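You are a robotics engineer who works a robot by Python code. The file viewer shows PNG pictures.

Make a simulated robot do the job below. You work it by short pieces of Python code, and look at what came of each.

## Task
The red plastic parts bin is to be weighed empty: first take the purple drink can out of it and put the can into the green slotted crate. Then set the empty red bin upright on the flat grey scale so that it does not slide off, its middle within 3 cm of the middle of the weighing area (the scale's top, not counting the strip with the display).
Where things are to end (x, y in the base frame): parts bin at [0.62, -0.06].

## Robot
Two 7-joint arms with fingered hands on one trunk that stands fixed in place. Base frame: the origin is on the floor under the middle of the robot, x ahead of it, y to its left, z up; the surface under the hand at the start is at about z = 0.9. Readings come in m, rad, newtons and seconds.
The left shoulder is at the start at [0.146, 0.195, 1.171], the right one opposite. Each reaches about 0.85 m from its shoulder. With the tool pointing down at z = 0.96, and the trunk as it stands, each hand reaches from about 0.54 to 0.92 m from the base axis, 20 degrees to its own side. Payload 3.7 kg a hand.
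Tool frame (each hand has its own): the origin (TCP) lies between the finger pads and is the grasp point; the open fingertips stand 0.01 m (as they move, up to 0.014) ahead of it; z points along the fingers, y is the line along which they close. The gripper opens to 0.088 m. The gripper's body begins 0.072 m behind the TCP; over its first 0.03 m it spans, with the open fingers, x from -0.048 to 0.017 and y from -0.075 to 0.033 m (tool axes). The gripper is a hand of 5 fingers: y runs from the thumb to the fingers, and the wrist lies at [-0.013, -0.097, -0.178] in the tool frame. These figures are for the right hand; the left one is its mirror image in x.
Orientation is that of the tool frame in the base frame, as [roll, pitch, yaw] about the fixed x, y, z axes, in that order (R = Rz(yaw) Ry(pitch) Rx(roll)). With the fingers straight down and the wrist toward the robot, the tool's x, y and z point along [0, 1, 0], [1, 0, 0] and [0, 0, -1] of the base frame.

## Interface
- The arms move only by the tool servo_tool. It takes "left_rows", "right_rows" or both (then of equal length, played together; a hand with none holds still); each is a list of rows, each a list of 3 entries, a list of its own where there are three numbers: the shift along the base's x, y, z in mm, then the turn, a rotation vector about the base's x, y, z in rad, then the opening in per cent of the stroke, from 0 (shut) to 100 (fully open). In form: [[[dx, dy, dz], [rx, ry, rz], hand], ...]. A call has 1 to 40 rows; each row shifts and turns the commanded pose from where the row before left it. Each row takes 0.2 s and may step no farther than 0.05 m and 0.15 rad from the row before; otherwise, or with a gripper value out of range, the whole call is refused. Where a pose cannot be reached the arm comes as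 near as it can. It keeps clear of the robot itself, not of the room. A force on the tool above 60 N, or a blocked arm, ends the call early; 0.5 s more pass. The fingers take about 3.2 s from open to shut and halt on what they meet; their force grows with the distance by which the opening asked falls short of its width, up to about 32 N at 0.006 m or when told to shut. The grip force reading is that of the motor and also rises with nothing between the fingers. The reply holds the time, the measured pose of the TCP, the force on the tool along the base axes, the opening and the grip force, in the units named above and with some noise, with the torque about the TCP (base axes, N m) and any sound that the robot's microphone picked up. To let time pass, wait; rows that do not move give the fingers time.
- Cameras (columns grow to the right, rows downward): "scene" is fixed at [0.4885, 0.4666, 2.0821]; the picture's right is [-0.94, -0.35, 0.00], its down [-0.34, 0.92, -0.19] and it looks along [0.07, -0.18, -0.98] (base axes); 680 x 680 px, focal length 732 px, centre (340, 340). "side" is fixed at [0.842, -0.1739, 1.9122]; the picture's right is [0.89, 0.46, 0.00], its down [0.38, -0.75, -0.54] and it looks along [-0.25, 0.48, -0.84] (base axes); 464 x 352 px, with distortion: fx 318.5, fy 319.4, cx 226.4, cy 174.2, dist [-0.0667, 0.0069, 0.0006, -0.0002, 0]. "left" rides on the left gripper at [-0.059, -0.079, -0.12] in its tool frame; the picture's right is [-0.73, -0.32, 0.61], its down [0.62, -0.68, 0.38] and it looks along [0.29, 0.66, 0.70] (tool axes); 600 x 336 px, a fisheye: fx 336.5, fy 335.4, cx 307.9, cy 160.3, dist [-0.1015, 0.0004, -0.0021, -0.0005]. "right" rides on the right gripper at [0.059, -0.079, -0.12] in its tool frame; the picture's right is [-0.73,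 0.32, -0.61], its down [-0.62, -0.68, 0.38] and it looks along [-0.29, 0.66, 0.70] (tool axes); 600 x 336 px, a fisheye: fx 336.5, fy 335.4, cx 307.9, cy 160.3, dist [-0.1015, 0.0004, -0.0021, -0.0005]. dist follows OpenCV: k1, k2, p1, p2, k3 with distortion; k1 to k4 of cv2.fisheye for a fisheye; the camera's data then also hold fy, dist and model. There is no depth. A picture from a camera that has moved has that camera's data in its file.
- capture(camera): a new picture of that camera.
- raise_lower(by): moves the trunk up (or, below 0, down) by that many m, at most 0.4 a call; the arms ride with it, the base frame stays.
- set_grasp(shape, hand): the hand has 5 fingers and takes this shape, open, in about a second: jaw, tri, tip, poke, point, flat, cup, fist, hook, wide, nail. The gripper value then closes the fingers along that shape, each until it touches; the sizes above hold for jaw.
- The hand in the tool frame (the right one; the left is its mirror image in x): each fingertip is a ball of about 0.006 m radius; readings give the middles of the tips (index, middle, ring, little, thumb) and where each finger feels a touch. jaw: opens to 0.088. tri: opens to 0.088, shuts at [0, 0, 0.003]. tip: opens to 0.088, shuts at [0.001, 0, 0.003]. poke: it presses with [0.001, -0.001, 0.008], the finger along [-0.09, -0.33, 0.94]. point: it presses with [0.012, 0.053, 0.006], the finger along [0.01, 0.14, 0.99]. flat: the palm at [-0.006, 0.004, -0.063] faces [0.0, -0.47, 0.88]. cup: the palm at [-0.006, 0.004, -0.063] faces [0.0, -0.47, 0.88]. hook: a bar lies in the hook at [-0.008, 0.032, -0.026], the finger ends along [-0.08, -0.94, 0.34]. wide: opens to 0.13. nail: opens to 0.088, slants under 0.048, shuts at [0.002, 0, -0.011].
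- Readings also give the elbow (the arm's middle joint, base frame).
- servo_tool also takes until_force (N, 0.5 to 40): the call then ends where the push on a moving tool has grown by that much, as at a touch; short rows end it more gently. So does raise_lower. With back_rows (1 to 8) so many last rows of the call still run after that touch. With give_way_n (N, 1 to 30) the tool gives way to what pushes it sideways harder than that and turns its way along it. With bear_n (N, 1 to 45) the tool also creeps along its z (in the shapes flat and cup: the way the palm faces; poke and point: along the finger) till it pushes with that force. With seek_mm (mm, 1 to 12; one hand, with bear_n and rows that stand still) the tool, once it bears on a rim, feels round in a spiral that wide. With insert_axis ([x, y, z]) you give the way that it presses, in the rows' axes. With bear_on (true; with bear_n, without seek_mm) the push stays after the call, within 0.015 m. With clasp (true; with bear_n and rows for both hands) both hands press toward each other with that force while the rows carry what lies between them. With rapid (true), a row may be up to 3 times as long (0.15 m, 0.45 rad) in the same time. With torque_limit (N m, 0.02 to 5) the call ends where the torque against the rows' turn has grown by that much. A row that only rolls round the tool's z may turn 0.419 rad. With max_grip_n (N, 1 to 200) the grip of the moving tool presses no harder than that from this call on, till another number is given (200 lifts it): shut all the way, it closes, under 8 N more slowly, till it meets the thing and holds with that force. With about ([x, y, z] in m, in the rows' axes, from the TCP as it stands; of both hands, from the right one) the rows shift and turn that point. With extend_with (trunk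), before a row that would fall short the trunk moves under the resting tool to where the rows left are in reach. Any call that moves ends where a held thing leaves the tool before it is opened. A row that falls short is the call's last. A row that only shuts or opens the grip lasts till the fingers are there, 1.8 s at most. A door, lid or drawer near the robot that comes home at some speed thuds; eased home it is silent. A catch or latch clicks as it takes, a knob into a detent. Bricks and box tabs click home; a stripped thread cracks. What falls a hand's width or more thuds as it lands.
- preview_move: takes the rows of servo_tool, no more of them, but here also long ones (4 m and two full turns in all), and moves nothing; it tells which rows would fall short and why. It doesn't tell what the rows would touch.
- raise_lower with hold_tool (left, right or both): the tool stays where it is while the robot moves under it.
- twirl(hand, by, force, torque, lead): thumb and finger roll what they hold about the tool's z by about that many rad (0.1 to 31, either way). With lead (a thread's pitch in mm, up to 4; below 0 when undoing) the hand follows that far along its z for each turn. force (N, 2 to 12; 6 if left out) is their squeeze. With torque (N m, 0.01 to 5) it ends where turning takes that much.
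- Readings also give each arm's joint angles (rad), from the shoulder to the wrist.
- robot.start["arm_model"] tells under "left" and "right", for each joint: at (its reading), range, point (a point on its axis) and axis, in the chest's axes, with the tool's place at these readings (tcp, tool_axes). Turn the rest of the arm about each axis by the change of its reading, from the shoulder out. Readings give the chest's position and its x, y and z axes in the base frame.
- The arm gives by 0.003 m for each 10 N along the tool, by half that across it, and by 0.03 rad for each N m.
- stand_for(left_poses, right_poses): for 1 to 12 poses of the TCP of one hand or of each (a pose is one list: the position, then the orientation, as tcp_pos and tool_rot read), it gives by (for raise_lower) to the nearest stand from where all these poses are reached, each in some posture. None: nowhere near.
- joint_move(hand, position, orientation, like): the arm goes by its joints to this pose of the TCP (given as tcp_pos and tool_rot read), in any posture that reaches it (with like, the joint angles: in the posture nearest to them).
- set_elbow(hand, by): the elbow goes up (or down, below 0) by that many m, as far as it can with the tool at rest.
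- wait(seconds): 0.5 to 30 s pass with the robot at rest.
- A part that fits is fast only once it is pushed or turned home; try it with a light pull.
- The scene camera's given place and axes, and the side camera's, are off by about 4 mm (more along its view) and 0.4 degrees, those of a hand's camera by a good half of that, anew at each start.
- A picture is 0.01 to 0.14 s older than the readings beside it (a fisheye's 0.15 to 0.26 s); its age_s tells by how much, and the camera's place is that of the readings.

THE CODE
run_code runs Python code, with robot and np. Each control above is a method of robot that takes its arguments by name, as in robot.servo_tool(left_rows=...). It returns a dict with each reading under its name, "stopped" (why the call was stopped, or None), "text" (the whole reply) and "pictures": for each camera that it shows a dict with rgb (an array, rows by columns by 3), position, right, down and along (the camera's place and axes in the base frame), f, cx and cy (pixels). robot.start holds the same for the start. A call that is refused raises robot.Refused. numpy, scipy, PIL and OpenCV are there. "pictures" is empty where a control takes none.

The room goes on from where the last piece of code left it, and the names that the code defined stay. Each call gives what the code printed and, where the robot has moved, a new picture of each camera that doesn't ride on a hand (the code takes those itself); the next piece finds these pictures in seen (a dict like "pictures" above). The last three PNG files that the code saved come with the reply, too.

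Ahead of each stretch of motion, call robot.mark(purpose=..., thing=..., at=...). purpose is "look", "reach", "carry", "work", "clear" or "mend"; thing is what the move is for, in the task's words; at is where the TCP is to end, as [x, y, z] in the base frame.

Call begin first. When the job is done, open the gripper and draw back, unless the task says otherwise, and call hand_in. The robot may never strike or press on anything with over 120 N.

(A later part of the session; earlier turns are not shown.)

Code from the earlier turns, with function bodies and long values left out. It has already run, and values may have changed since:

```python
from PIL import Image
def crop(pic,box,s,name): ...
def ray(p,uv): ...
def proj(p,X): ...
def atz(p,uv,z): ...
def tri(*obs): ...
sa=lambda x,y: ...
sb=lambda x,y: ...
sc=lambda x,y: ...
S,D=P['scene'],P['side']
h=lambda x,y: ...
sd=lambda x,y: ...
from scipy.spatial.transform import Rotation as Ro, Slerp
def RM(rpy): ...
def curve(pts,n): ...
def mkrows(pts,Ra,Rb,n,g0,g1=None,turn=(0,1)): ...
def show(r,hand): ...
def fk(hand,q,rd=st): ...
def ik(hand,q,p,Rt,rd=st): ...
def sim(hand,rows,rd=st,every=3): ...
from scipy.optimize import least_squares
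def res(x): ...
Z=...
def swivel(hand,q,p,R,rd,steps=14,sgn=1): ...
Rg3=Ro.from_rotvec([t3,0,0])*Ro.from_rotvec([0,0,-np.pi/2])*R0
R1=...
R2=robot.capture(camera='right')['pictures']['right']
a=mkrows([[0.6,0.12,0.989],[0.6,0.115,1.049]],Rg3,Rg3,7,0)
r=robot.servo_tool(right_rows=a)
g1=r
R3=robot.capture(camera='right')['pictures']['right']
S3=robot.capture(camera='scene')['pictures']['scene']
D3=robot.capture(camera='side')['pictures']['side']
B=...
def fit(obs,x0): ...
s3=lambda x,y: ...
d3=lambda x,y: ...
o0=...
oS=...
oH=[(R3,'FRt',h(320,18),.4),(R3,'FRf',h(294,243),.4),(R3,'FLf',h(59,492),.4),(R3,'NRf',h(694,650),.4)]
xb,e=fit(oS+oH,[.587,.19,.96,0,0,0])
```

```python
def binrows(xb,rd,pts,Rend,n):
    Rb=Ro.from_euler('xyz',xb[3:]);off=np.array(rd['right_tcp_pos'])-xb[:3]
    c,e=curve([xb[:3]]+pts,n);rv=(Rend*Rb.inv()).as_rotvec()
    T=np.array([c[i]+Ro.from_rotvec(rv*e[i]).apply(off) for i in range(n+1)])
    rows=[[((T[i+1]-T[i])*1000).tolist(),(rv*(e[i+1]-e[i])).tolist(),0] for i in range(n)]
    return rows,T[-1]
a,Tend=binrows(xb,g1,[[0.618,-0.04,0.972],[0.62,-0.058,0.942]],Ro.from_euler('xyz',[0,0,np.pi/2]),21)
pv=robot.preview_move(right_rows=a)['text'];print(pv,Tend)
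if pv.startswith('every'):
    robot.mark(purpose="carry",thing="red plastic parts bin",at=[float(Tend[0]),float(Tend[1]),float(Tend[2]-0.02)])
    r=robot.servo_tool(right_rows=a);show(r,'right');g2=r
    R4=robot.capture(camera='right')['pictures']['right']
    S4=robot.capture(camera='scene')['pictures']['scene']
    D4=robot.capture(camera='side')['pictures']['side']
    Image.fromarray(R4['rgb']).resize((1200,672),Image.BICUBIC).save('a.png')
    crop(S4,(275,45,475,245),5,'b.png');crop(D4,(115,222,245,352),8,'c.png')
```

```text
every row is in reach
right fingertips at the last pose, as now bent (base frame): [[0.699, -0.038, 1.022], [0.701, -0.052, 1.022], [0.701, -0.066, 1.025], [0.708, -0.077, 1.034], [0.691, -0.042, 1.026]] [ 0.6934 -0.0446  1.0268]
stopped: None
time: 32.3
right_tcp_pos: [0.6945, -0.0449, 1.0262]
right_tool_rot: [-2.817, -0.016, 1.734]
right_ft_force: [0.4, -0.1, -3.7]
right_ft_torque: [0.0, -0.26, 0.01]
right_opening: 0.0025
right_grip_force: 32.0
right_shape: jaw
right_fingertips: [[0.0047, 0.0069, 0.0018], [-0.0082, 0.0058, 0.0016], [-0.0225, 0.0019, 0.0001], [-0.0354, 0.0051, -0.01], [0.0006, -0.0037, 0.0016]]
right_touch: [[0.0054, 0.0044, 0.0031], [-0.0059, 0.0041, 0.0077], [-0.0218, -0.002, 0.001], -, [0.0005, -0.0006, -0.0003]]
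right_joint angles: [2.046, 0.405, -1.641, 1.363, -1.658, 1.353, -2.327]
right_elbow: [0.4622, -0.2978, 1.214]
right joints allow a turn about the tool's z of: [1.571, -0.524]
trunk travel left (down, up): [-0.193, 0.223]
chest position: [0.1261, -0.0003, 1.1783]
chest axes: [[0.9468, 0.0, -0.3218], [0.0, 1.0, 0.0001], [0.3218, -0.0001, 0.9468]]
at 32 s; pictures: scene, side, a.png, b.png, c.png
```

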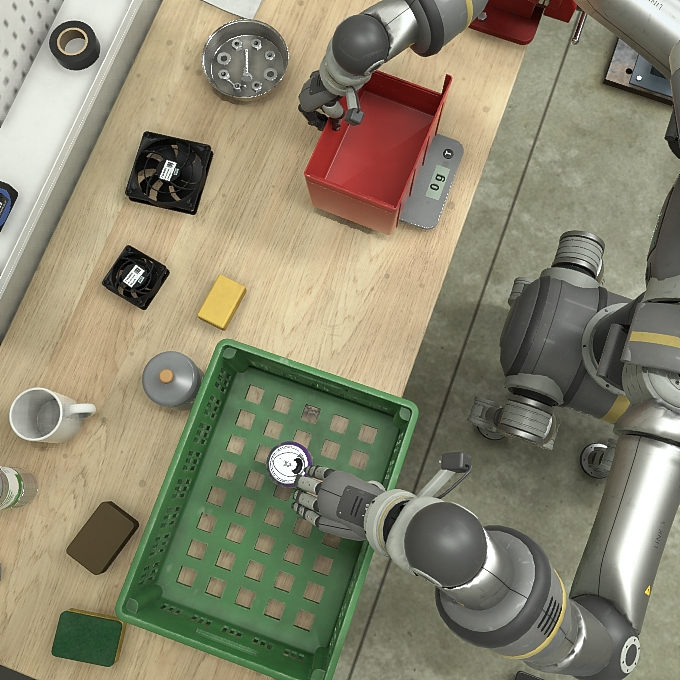

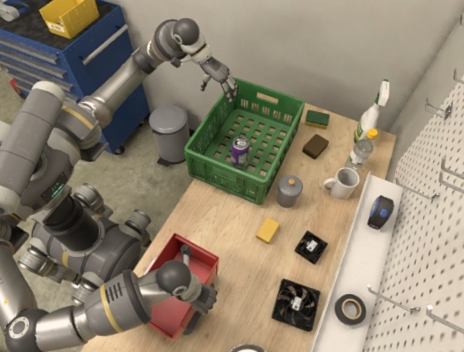

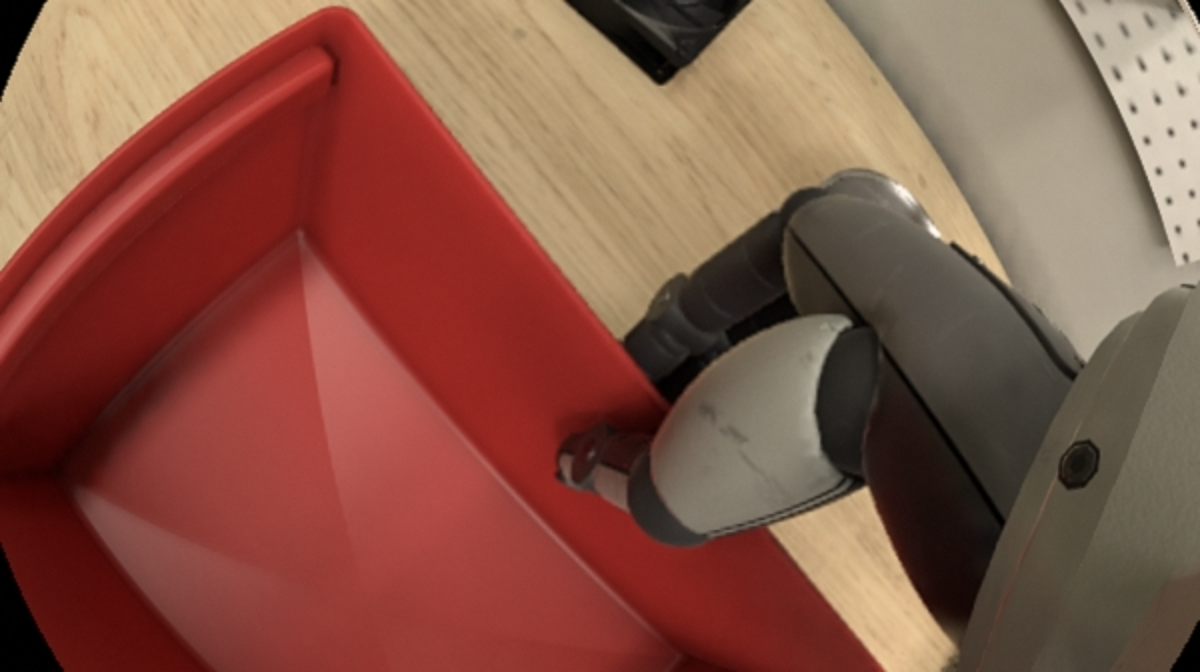

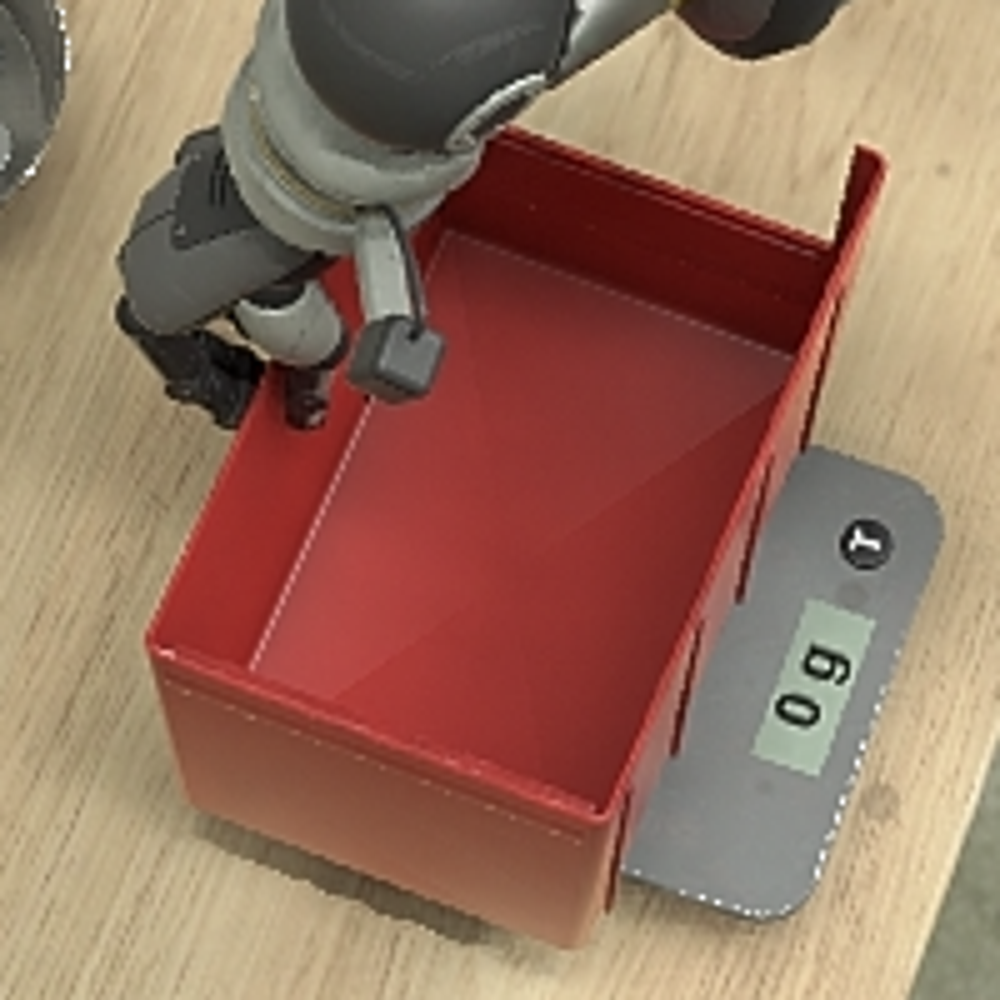

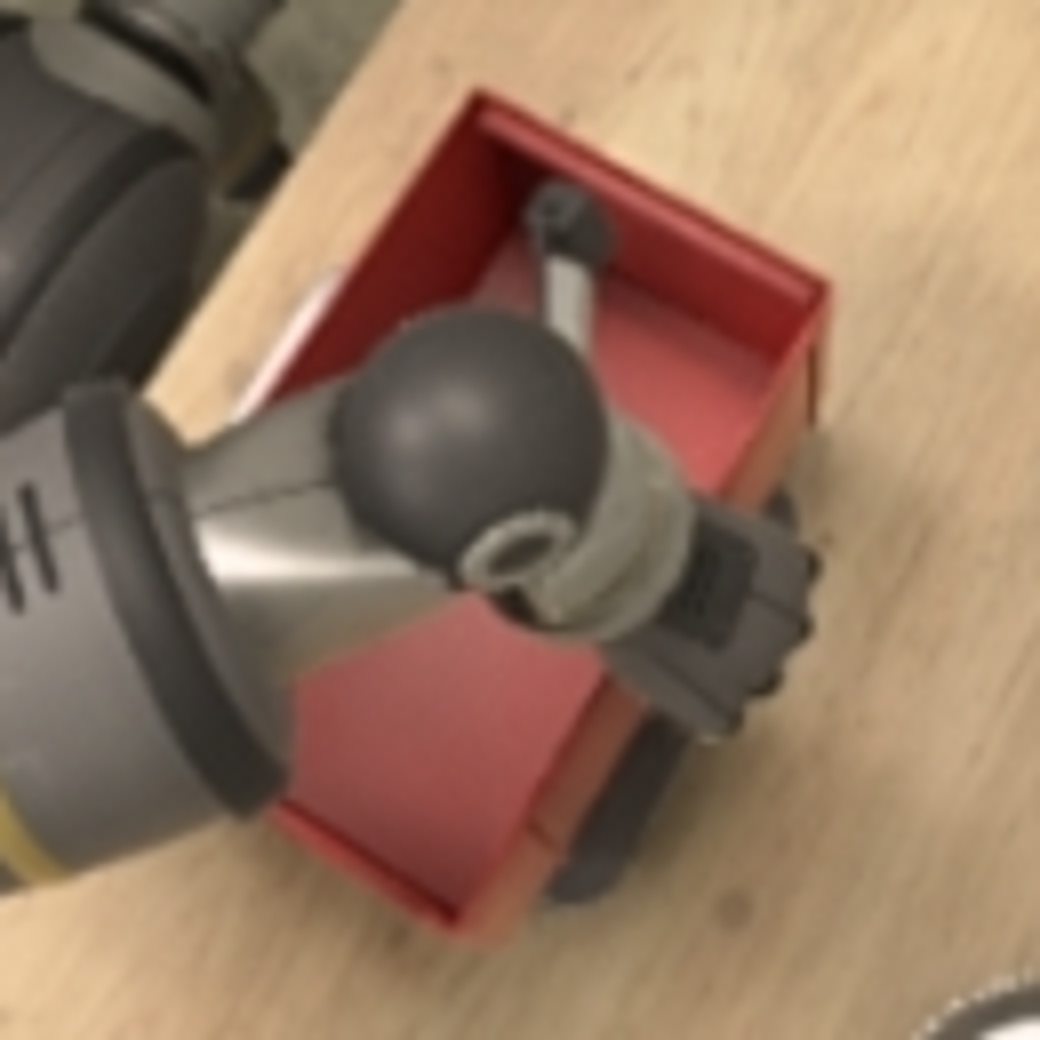

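```python
s4=lambda x,y:(275+x/5-.5,45+y/5-.5);d4=lambda x,y:(115+x/8-.5,222+y/8-.5)
o=[(S4,'FRt',s4(146,642),1),(S4,'FLt',s4(607,822),1),(S4,'NLt',s4(886,158),1),(S4,'FRb',s4(190,807),1),(S4,'FLb',s4(577,953),1),(S4,'NRf',s4(444,230),1),
   (D4,'FRt',d4(830,285),1),(D4,'FLt',d4(477,87),1),(R4,'FRt',h(341,7),.4),(R4,'FRf',h(301,230),.4),(R4,'FLf',h(55,470),.4),(R4,'NRf',h(686,657),.4)]
xb2,e=fit(o,[.62,-.058,.942,0,0,1.57]);print(xb2,e)
if np.linalg.norm(xb2[:3]-[.62,-.058,.942])<0.012 and max(abs(xb2[3:5]))<0.06:
    a,Tend=binrows(xb2,g2,[[0.62,-0.058,0.927]],Ro.from_euler('xyz',[0,0,np.pi/2]),5)
    r=robot.servo_tool(right_rows=a+[[[0,0,-2],Z,0]]*8,until_force=4.5);show(r,'right')
    R5=robot.capture(camera='right')['pictures']['right']
    S5=robot.capture(camera='scene')['pictures']['scene']
    Image.fromarray(R5['rgb']).resize((1200,672),Image.BICUBIC).save('a.png')
    crop(S5,(275,45,475,245),5,'b.png')
```

```text
[ 0.6192 -0.0493  0.9418  0.0143 -0.0005  1.5301] [ 0.2 -0.8 -1.8 -1.5 -1.2  0.8 -1.8 -2.1 -1.6 -0.6  0.4 -0.7  0.3  0.3
  0.4  0.2 -2.7  0.3 -2.1  0.9 -0.7  1.3 -1.5  0.3]
stopped: stopped in row 11 (right hand): the force on the tool changed by as much as was asked; the commanded pose now lies on the row's line, as far along as the tool got
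time: 35.0
right_tcp_pos: [0.6938, -0.0495, 1.0061]
right_tool_rot: [-2.828, -0.01, 1.776]
right_ft_force: [0.1, 1.1, -2.0]
right_ft_torque: [0.03, -0.27, 0.01]
right_opening: 0.0025
right_grip_force: 31.8
right_shape: jaw
right_fingertips: [[0.0047, 0.0069, 0.0018], [-0.0082, 0.0058, 0.0016], [-0.0225, 0.0019, 0.0001], [-0.0354, 0.0051, -0.01], [0.0006, -0.0037, 0.0016]]
right_touch: [[0.0053, 0.0042, 0.0035], [-0.0059, 0.0024, 0.0075], [-0.0218, -0.0018, 0.0014], -, [-0.0007, -0.0012, 0.0006]]
right_joint angles: [2.014, 0.428, -1.651, 1.389, -1.688, 1.311, -2.358]
right_elbow: [0.4597, -0.3044, 1.2043]
right joints allow a turn about the tool's z of: [1.745, -0.524]
trunk travel left (down, up): [-0.193, 0.223]
chest position: [0.1259, -0.0002, 1.1782]
chest axes: [[0.9468, 0.0, -0.3218], [0.0, 1.0, 0.0], [0.3218, 0.0, 0.9468]]
stopped in row 11 (right hand): the force on the tool changed by as much as was asked; the commanded pose now lies on the row's line, as far along as the tool got
at 35 s; pictures: scene, side, a.png, b.png
```

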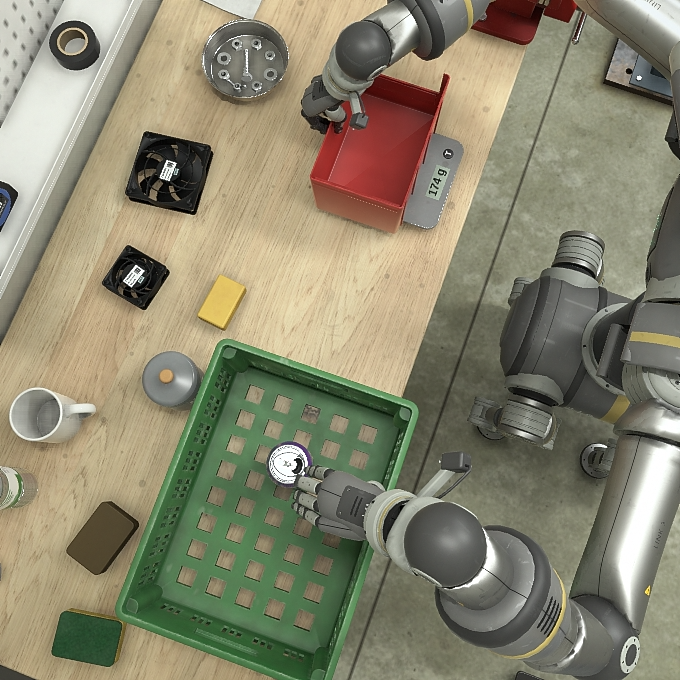

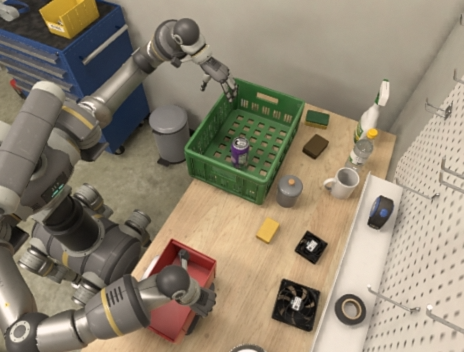

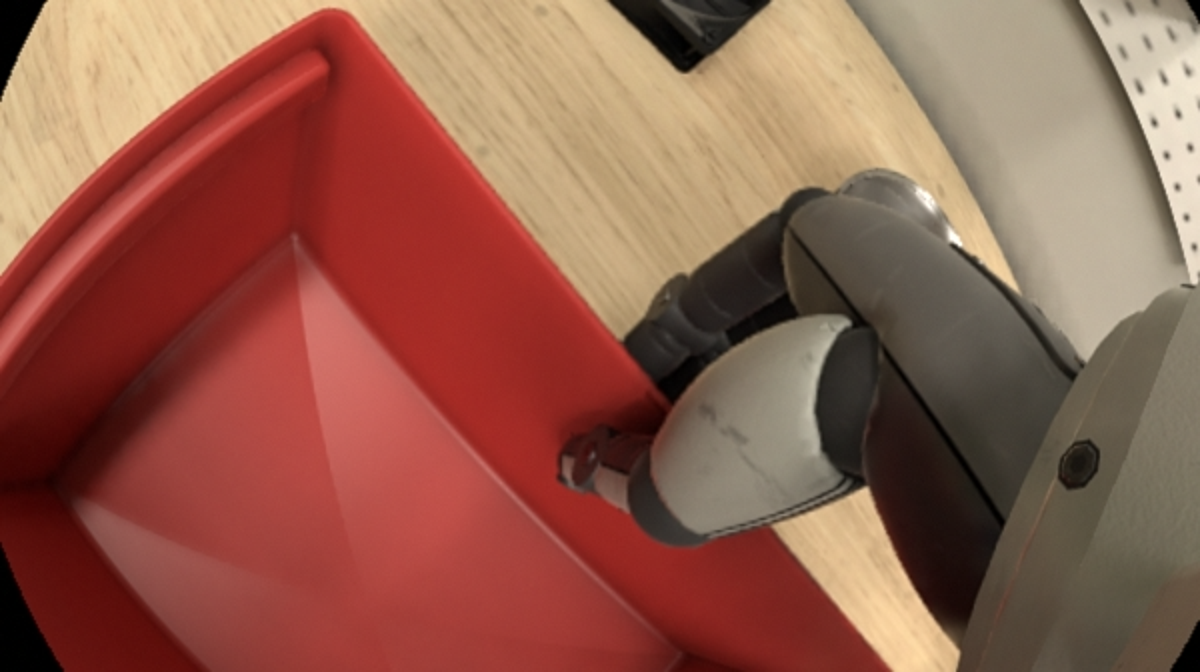

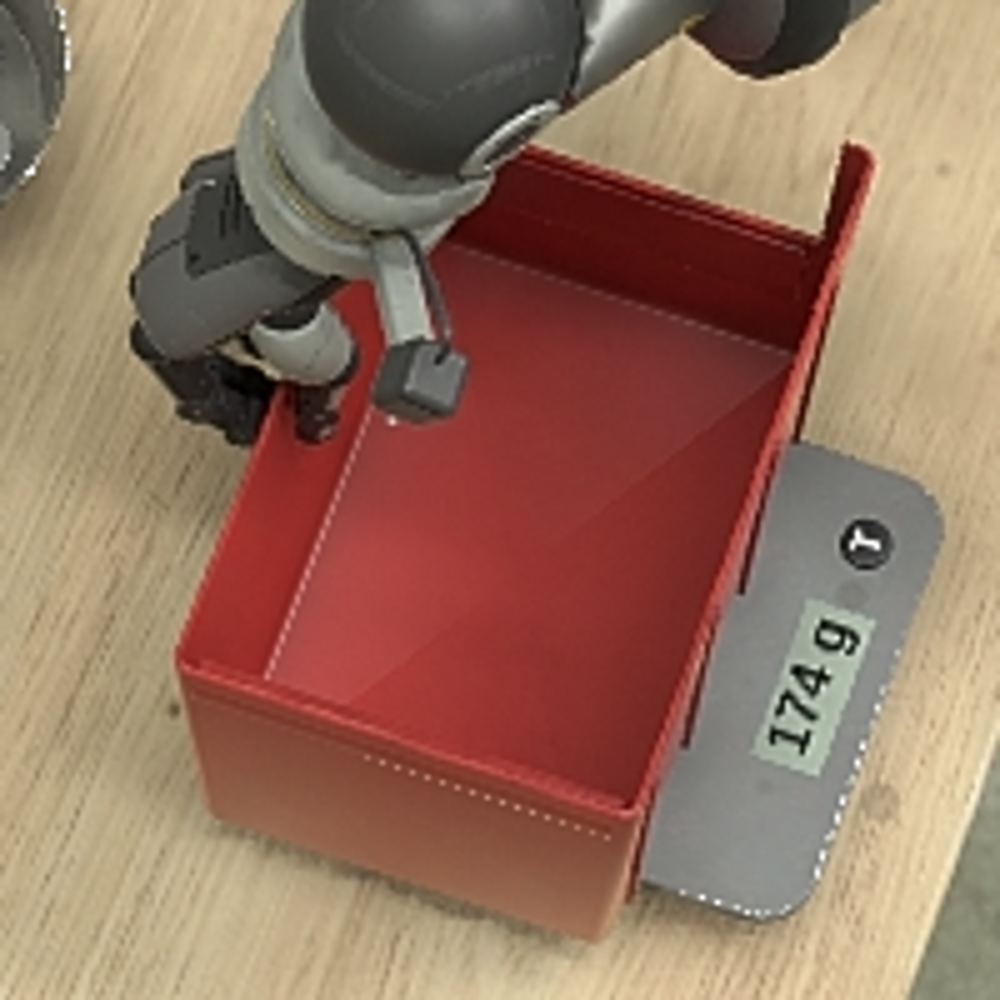

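```python
robot.mark(purpose="clear",thing="red plastic parts bin",at=[0.64,-0.22,1.2])
r=robot.servo_tool(right_rows=[[Z,Z,45]]);print(r['right_opening'],r.get('right_touch'),r['right_ft_force'],r['stopped'])
if r['right_opening']>0.03:
    p=r['right_tcp_pos'];Rc=RM(r['right_tool_rot'])
    r=robot.servo_tool(right_rows=mkrows([p,[p[0],p[1],1.09],[p[0],p[1],1.15],[0.64,-0.22,1.2]],Rc,Rc,12,45,100));show(r,'right')
S6=robot.capture(camera='scene')['pictures']['scene']
D6=robot.capture(camera='side')['pictures']['side']
crop(S6,(275,45,475,245),5,'b.png');crop(D6,(115,222,245,352),8,'c.png')
```

```text
0.0387 None [0.5, -0.7, 0.1] None
stopped: None
time: 39.7
right_tcp_pos: [0.6401, -0.2199, 1.2018]
right_tool_rot: [-2.833, -0.012, 1.78]
right_ft_force: [0.1, 0.3, -0.6]
right_ft_torque: [0.0, 0.04, 0.01]
right_opening: 0.0868
right_grip_force: 0.0
right_shape: jaw
right_fingertips: [[0.0044, 0.0461, 0.0027], [-0.0088, 0.0497, 0.0028], [-0.0237, 0.0509, 0.0009], [-0.0361, 0.046, -0.0144], [0.0002, -0.0505, 0.0014]]
right_joint angles: [2.307, 0.791, -1.491, 1.471, -1.466, 1.663, -2.641]
right_elbow: [0.377, -0.41, 1.2751]
right joints allow a turn about the tool's z of: [1.745, -0.349]
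trunk travel left (down, up): [-0.193, 0.223]
chest position: [0.1258, -0.0002, 1.1784]
chest axes: [[0.9469, -0.0001, -0.3214], [0.0, 1.0, 0.0], [0.3214, 0.0, 0.9469]]
at 40 s; pictures: scene, side, b.png, c.png
```

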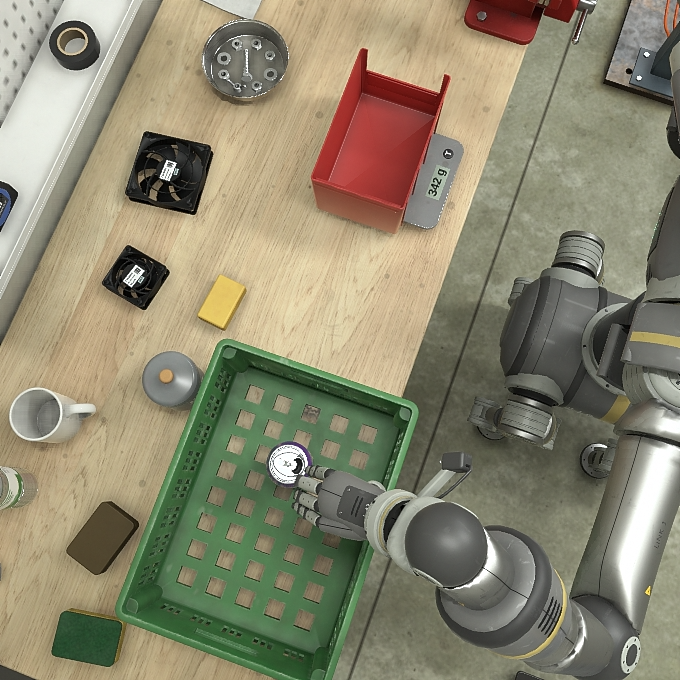

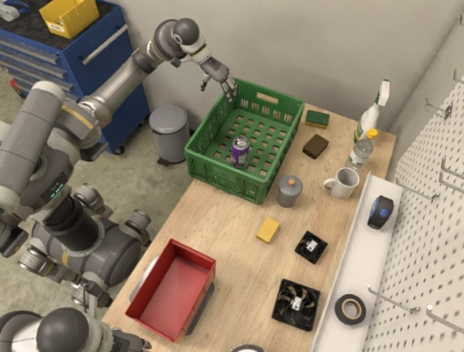

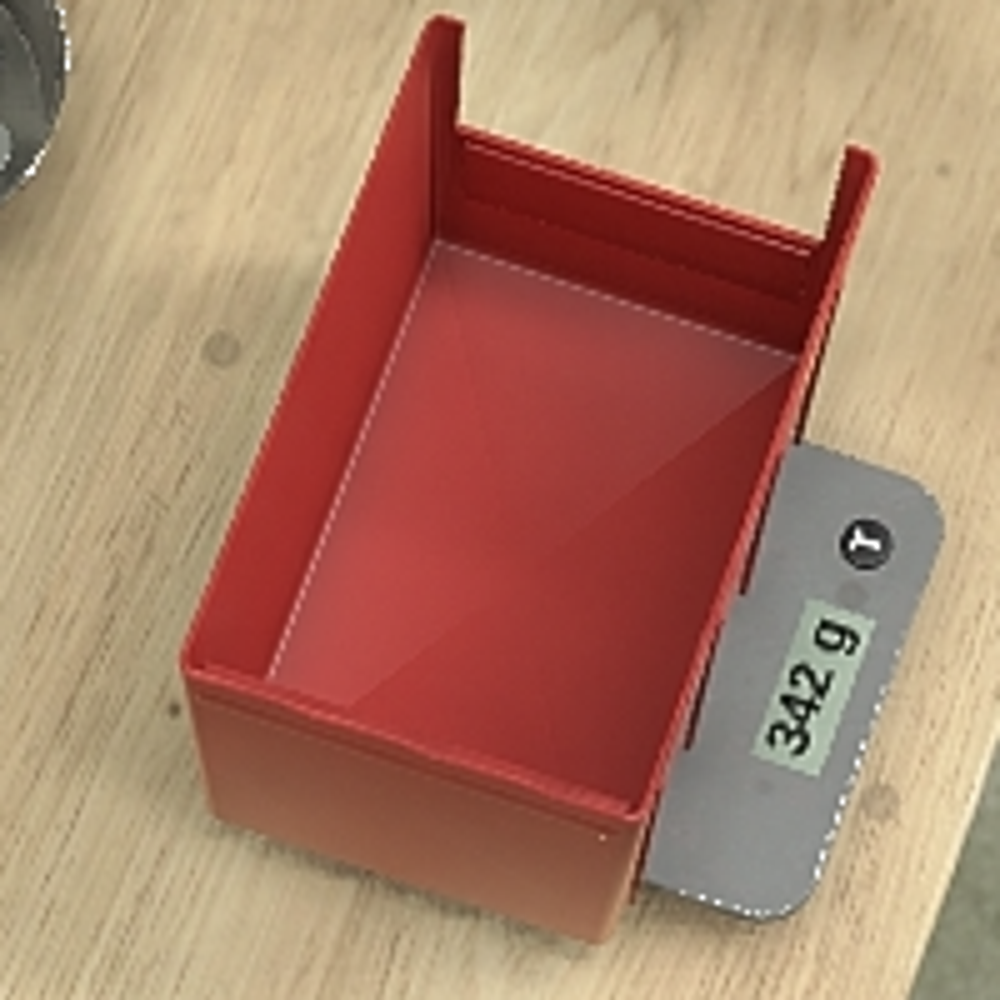

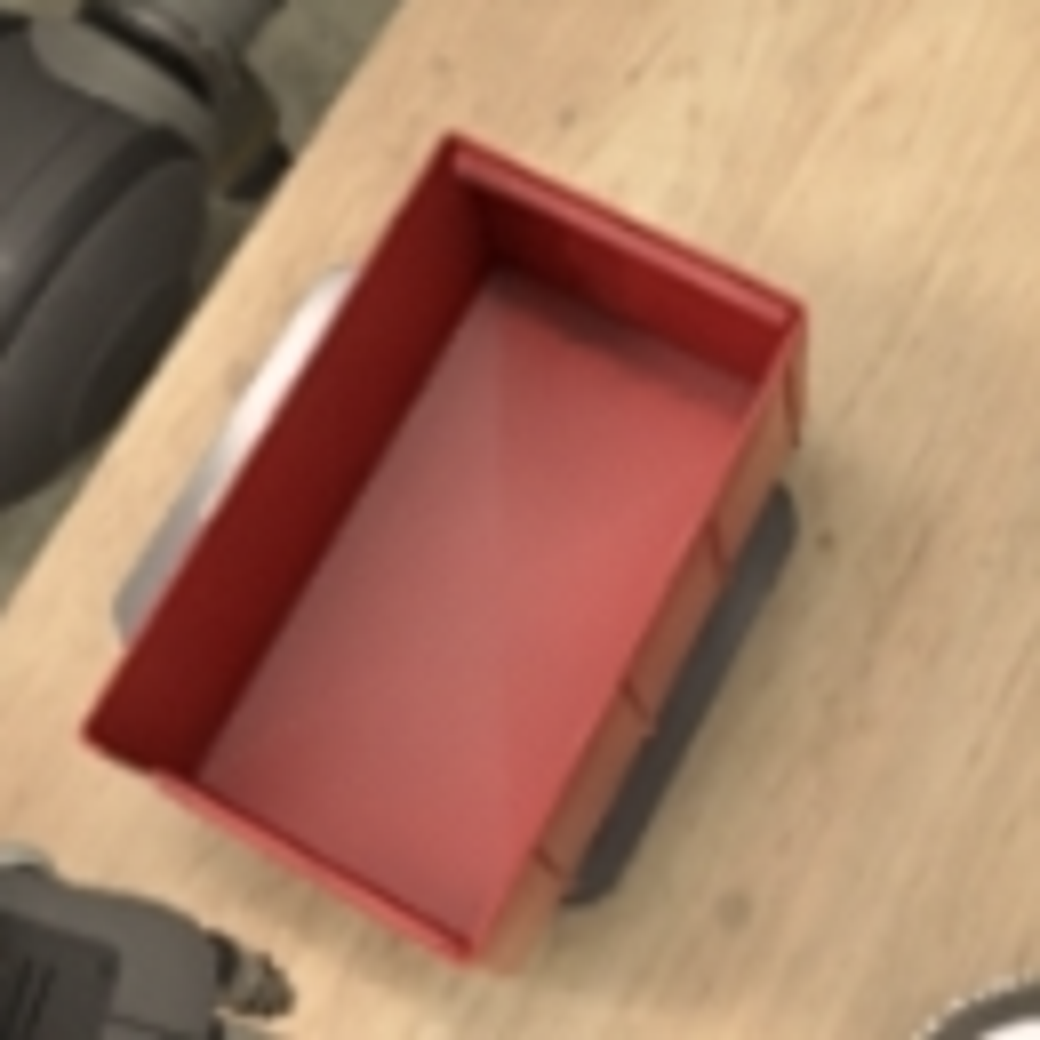

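```python
o=[(S6,'FRt',s4(182,666),1),(S6,'FLt',s4(640,822),1),(S6,'NLt',s4(877,155),1),(S6,'NRt',s4(436,15),1),(S6,'FRb',s4(213,819),1),(S6,'FLb',s4(603,945),1),(S6,'NRf',s4(439,238),1),
   (D6,'FRt',d4(806,308),1),(D6,'FLt',d4(449,131),1),(D6,'NLt',d4(80,737),1),(D6,'NRt',d4(473,966),1)]
xf,e=fit(o,[.62,-.058,.922,0,0,1.57]);print(xf,e,'off',np.linalg.norm(xf[:2]-[.62,-.06]))
```

```text
[ 0.6171 -0.0597  0.9199  0.0086  0.0112  1.5888] [ 0.6  0.1 -0.6 -1.3 -1.   0.7 -0.5  1.   0.3 -1.   0.2 -0.3  0.  -0.2
 -0.3 -0.  -0.2  0.2 -0.  -0.6 -0.9 -1.3] off 0.0029283013405243894
at 40 s; pictures: none, as the robot has not moved
```

Request:
hand_in()

```text
Handed in.
```

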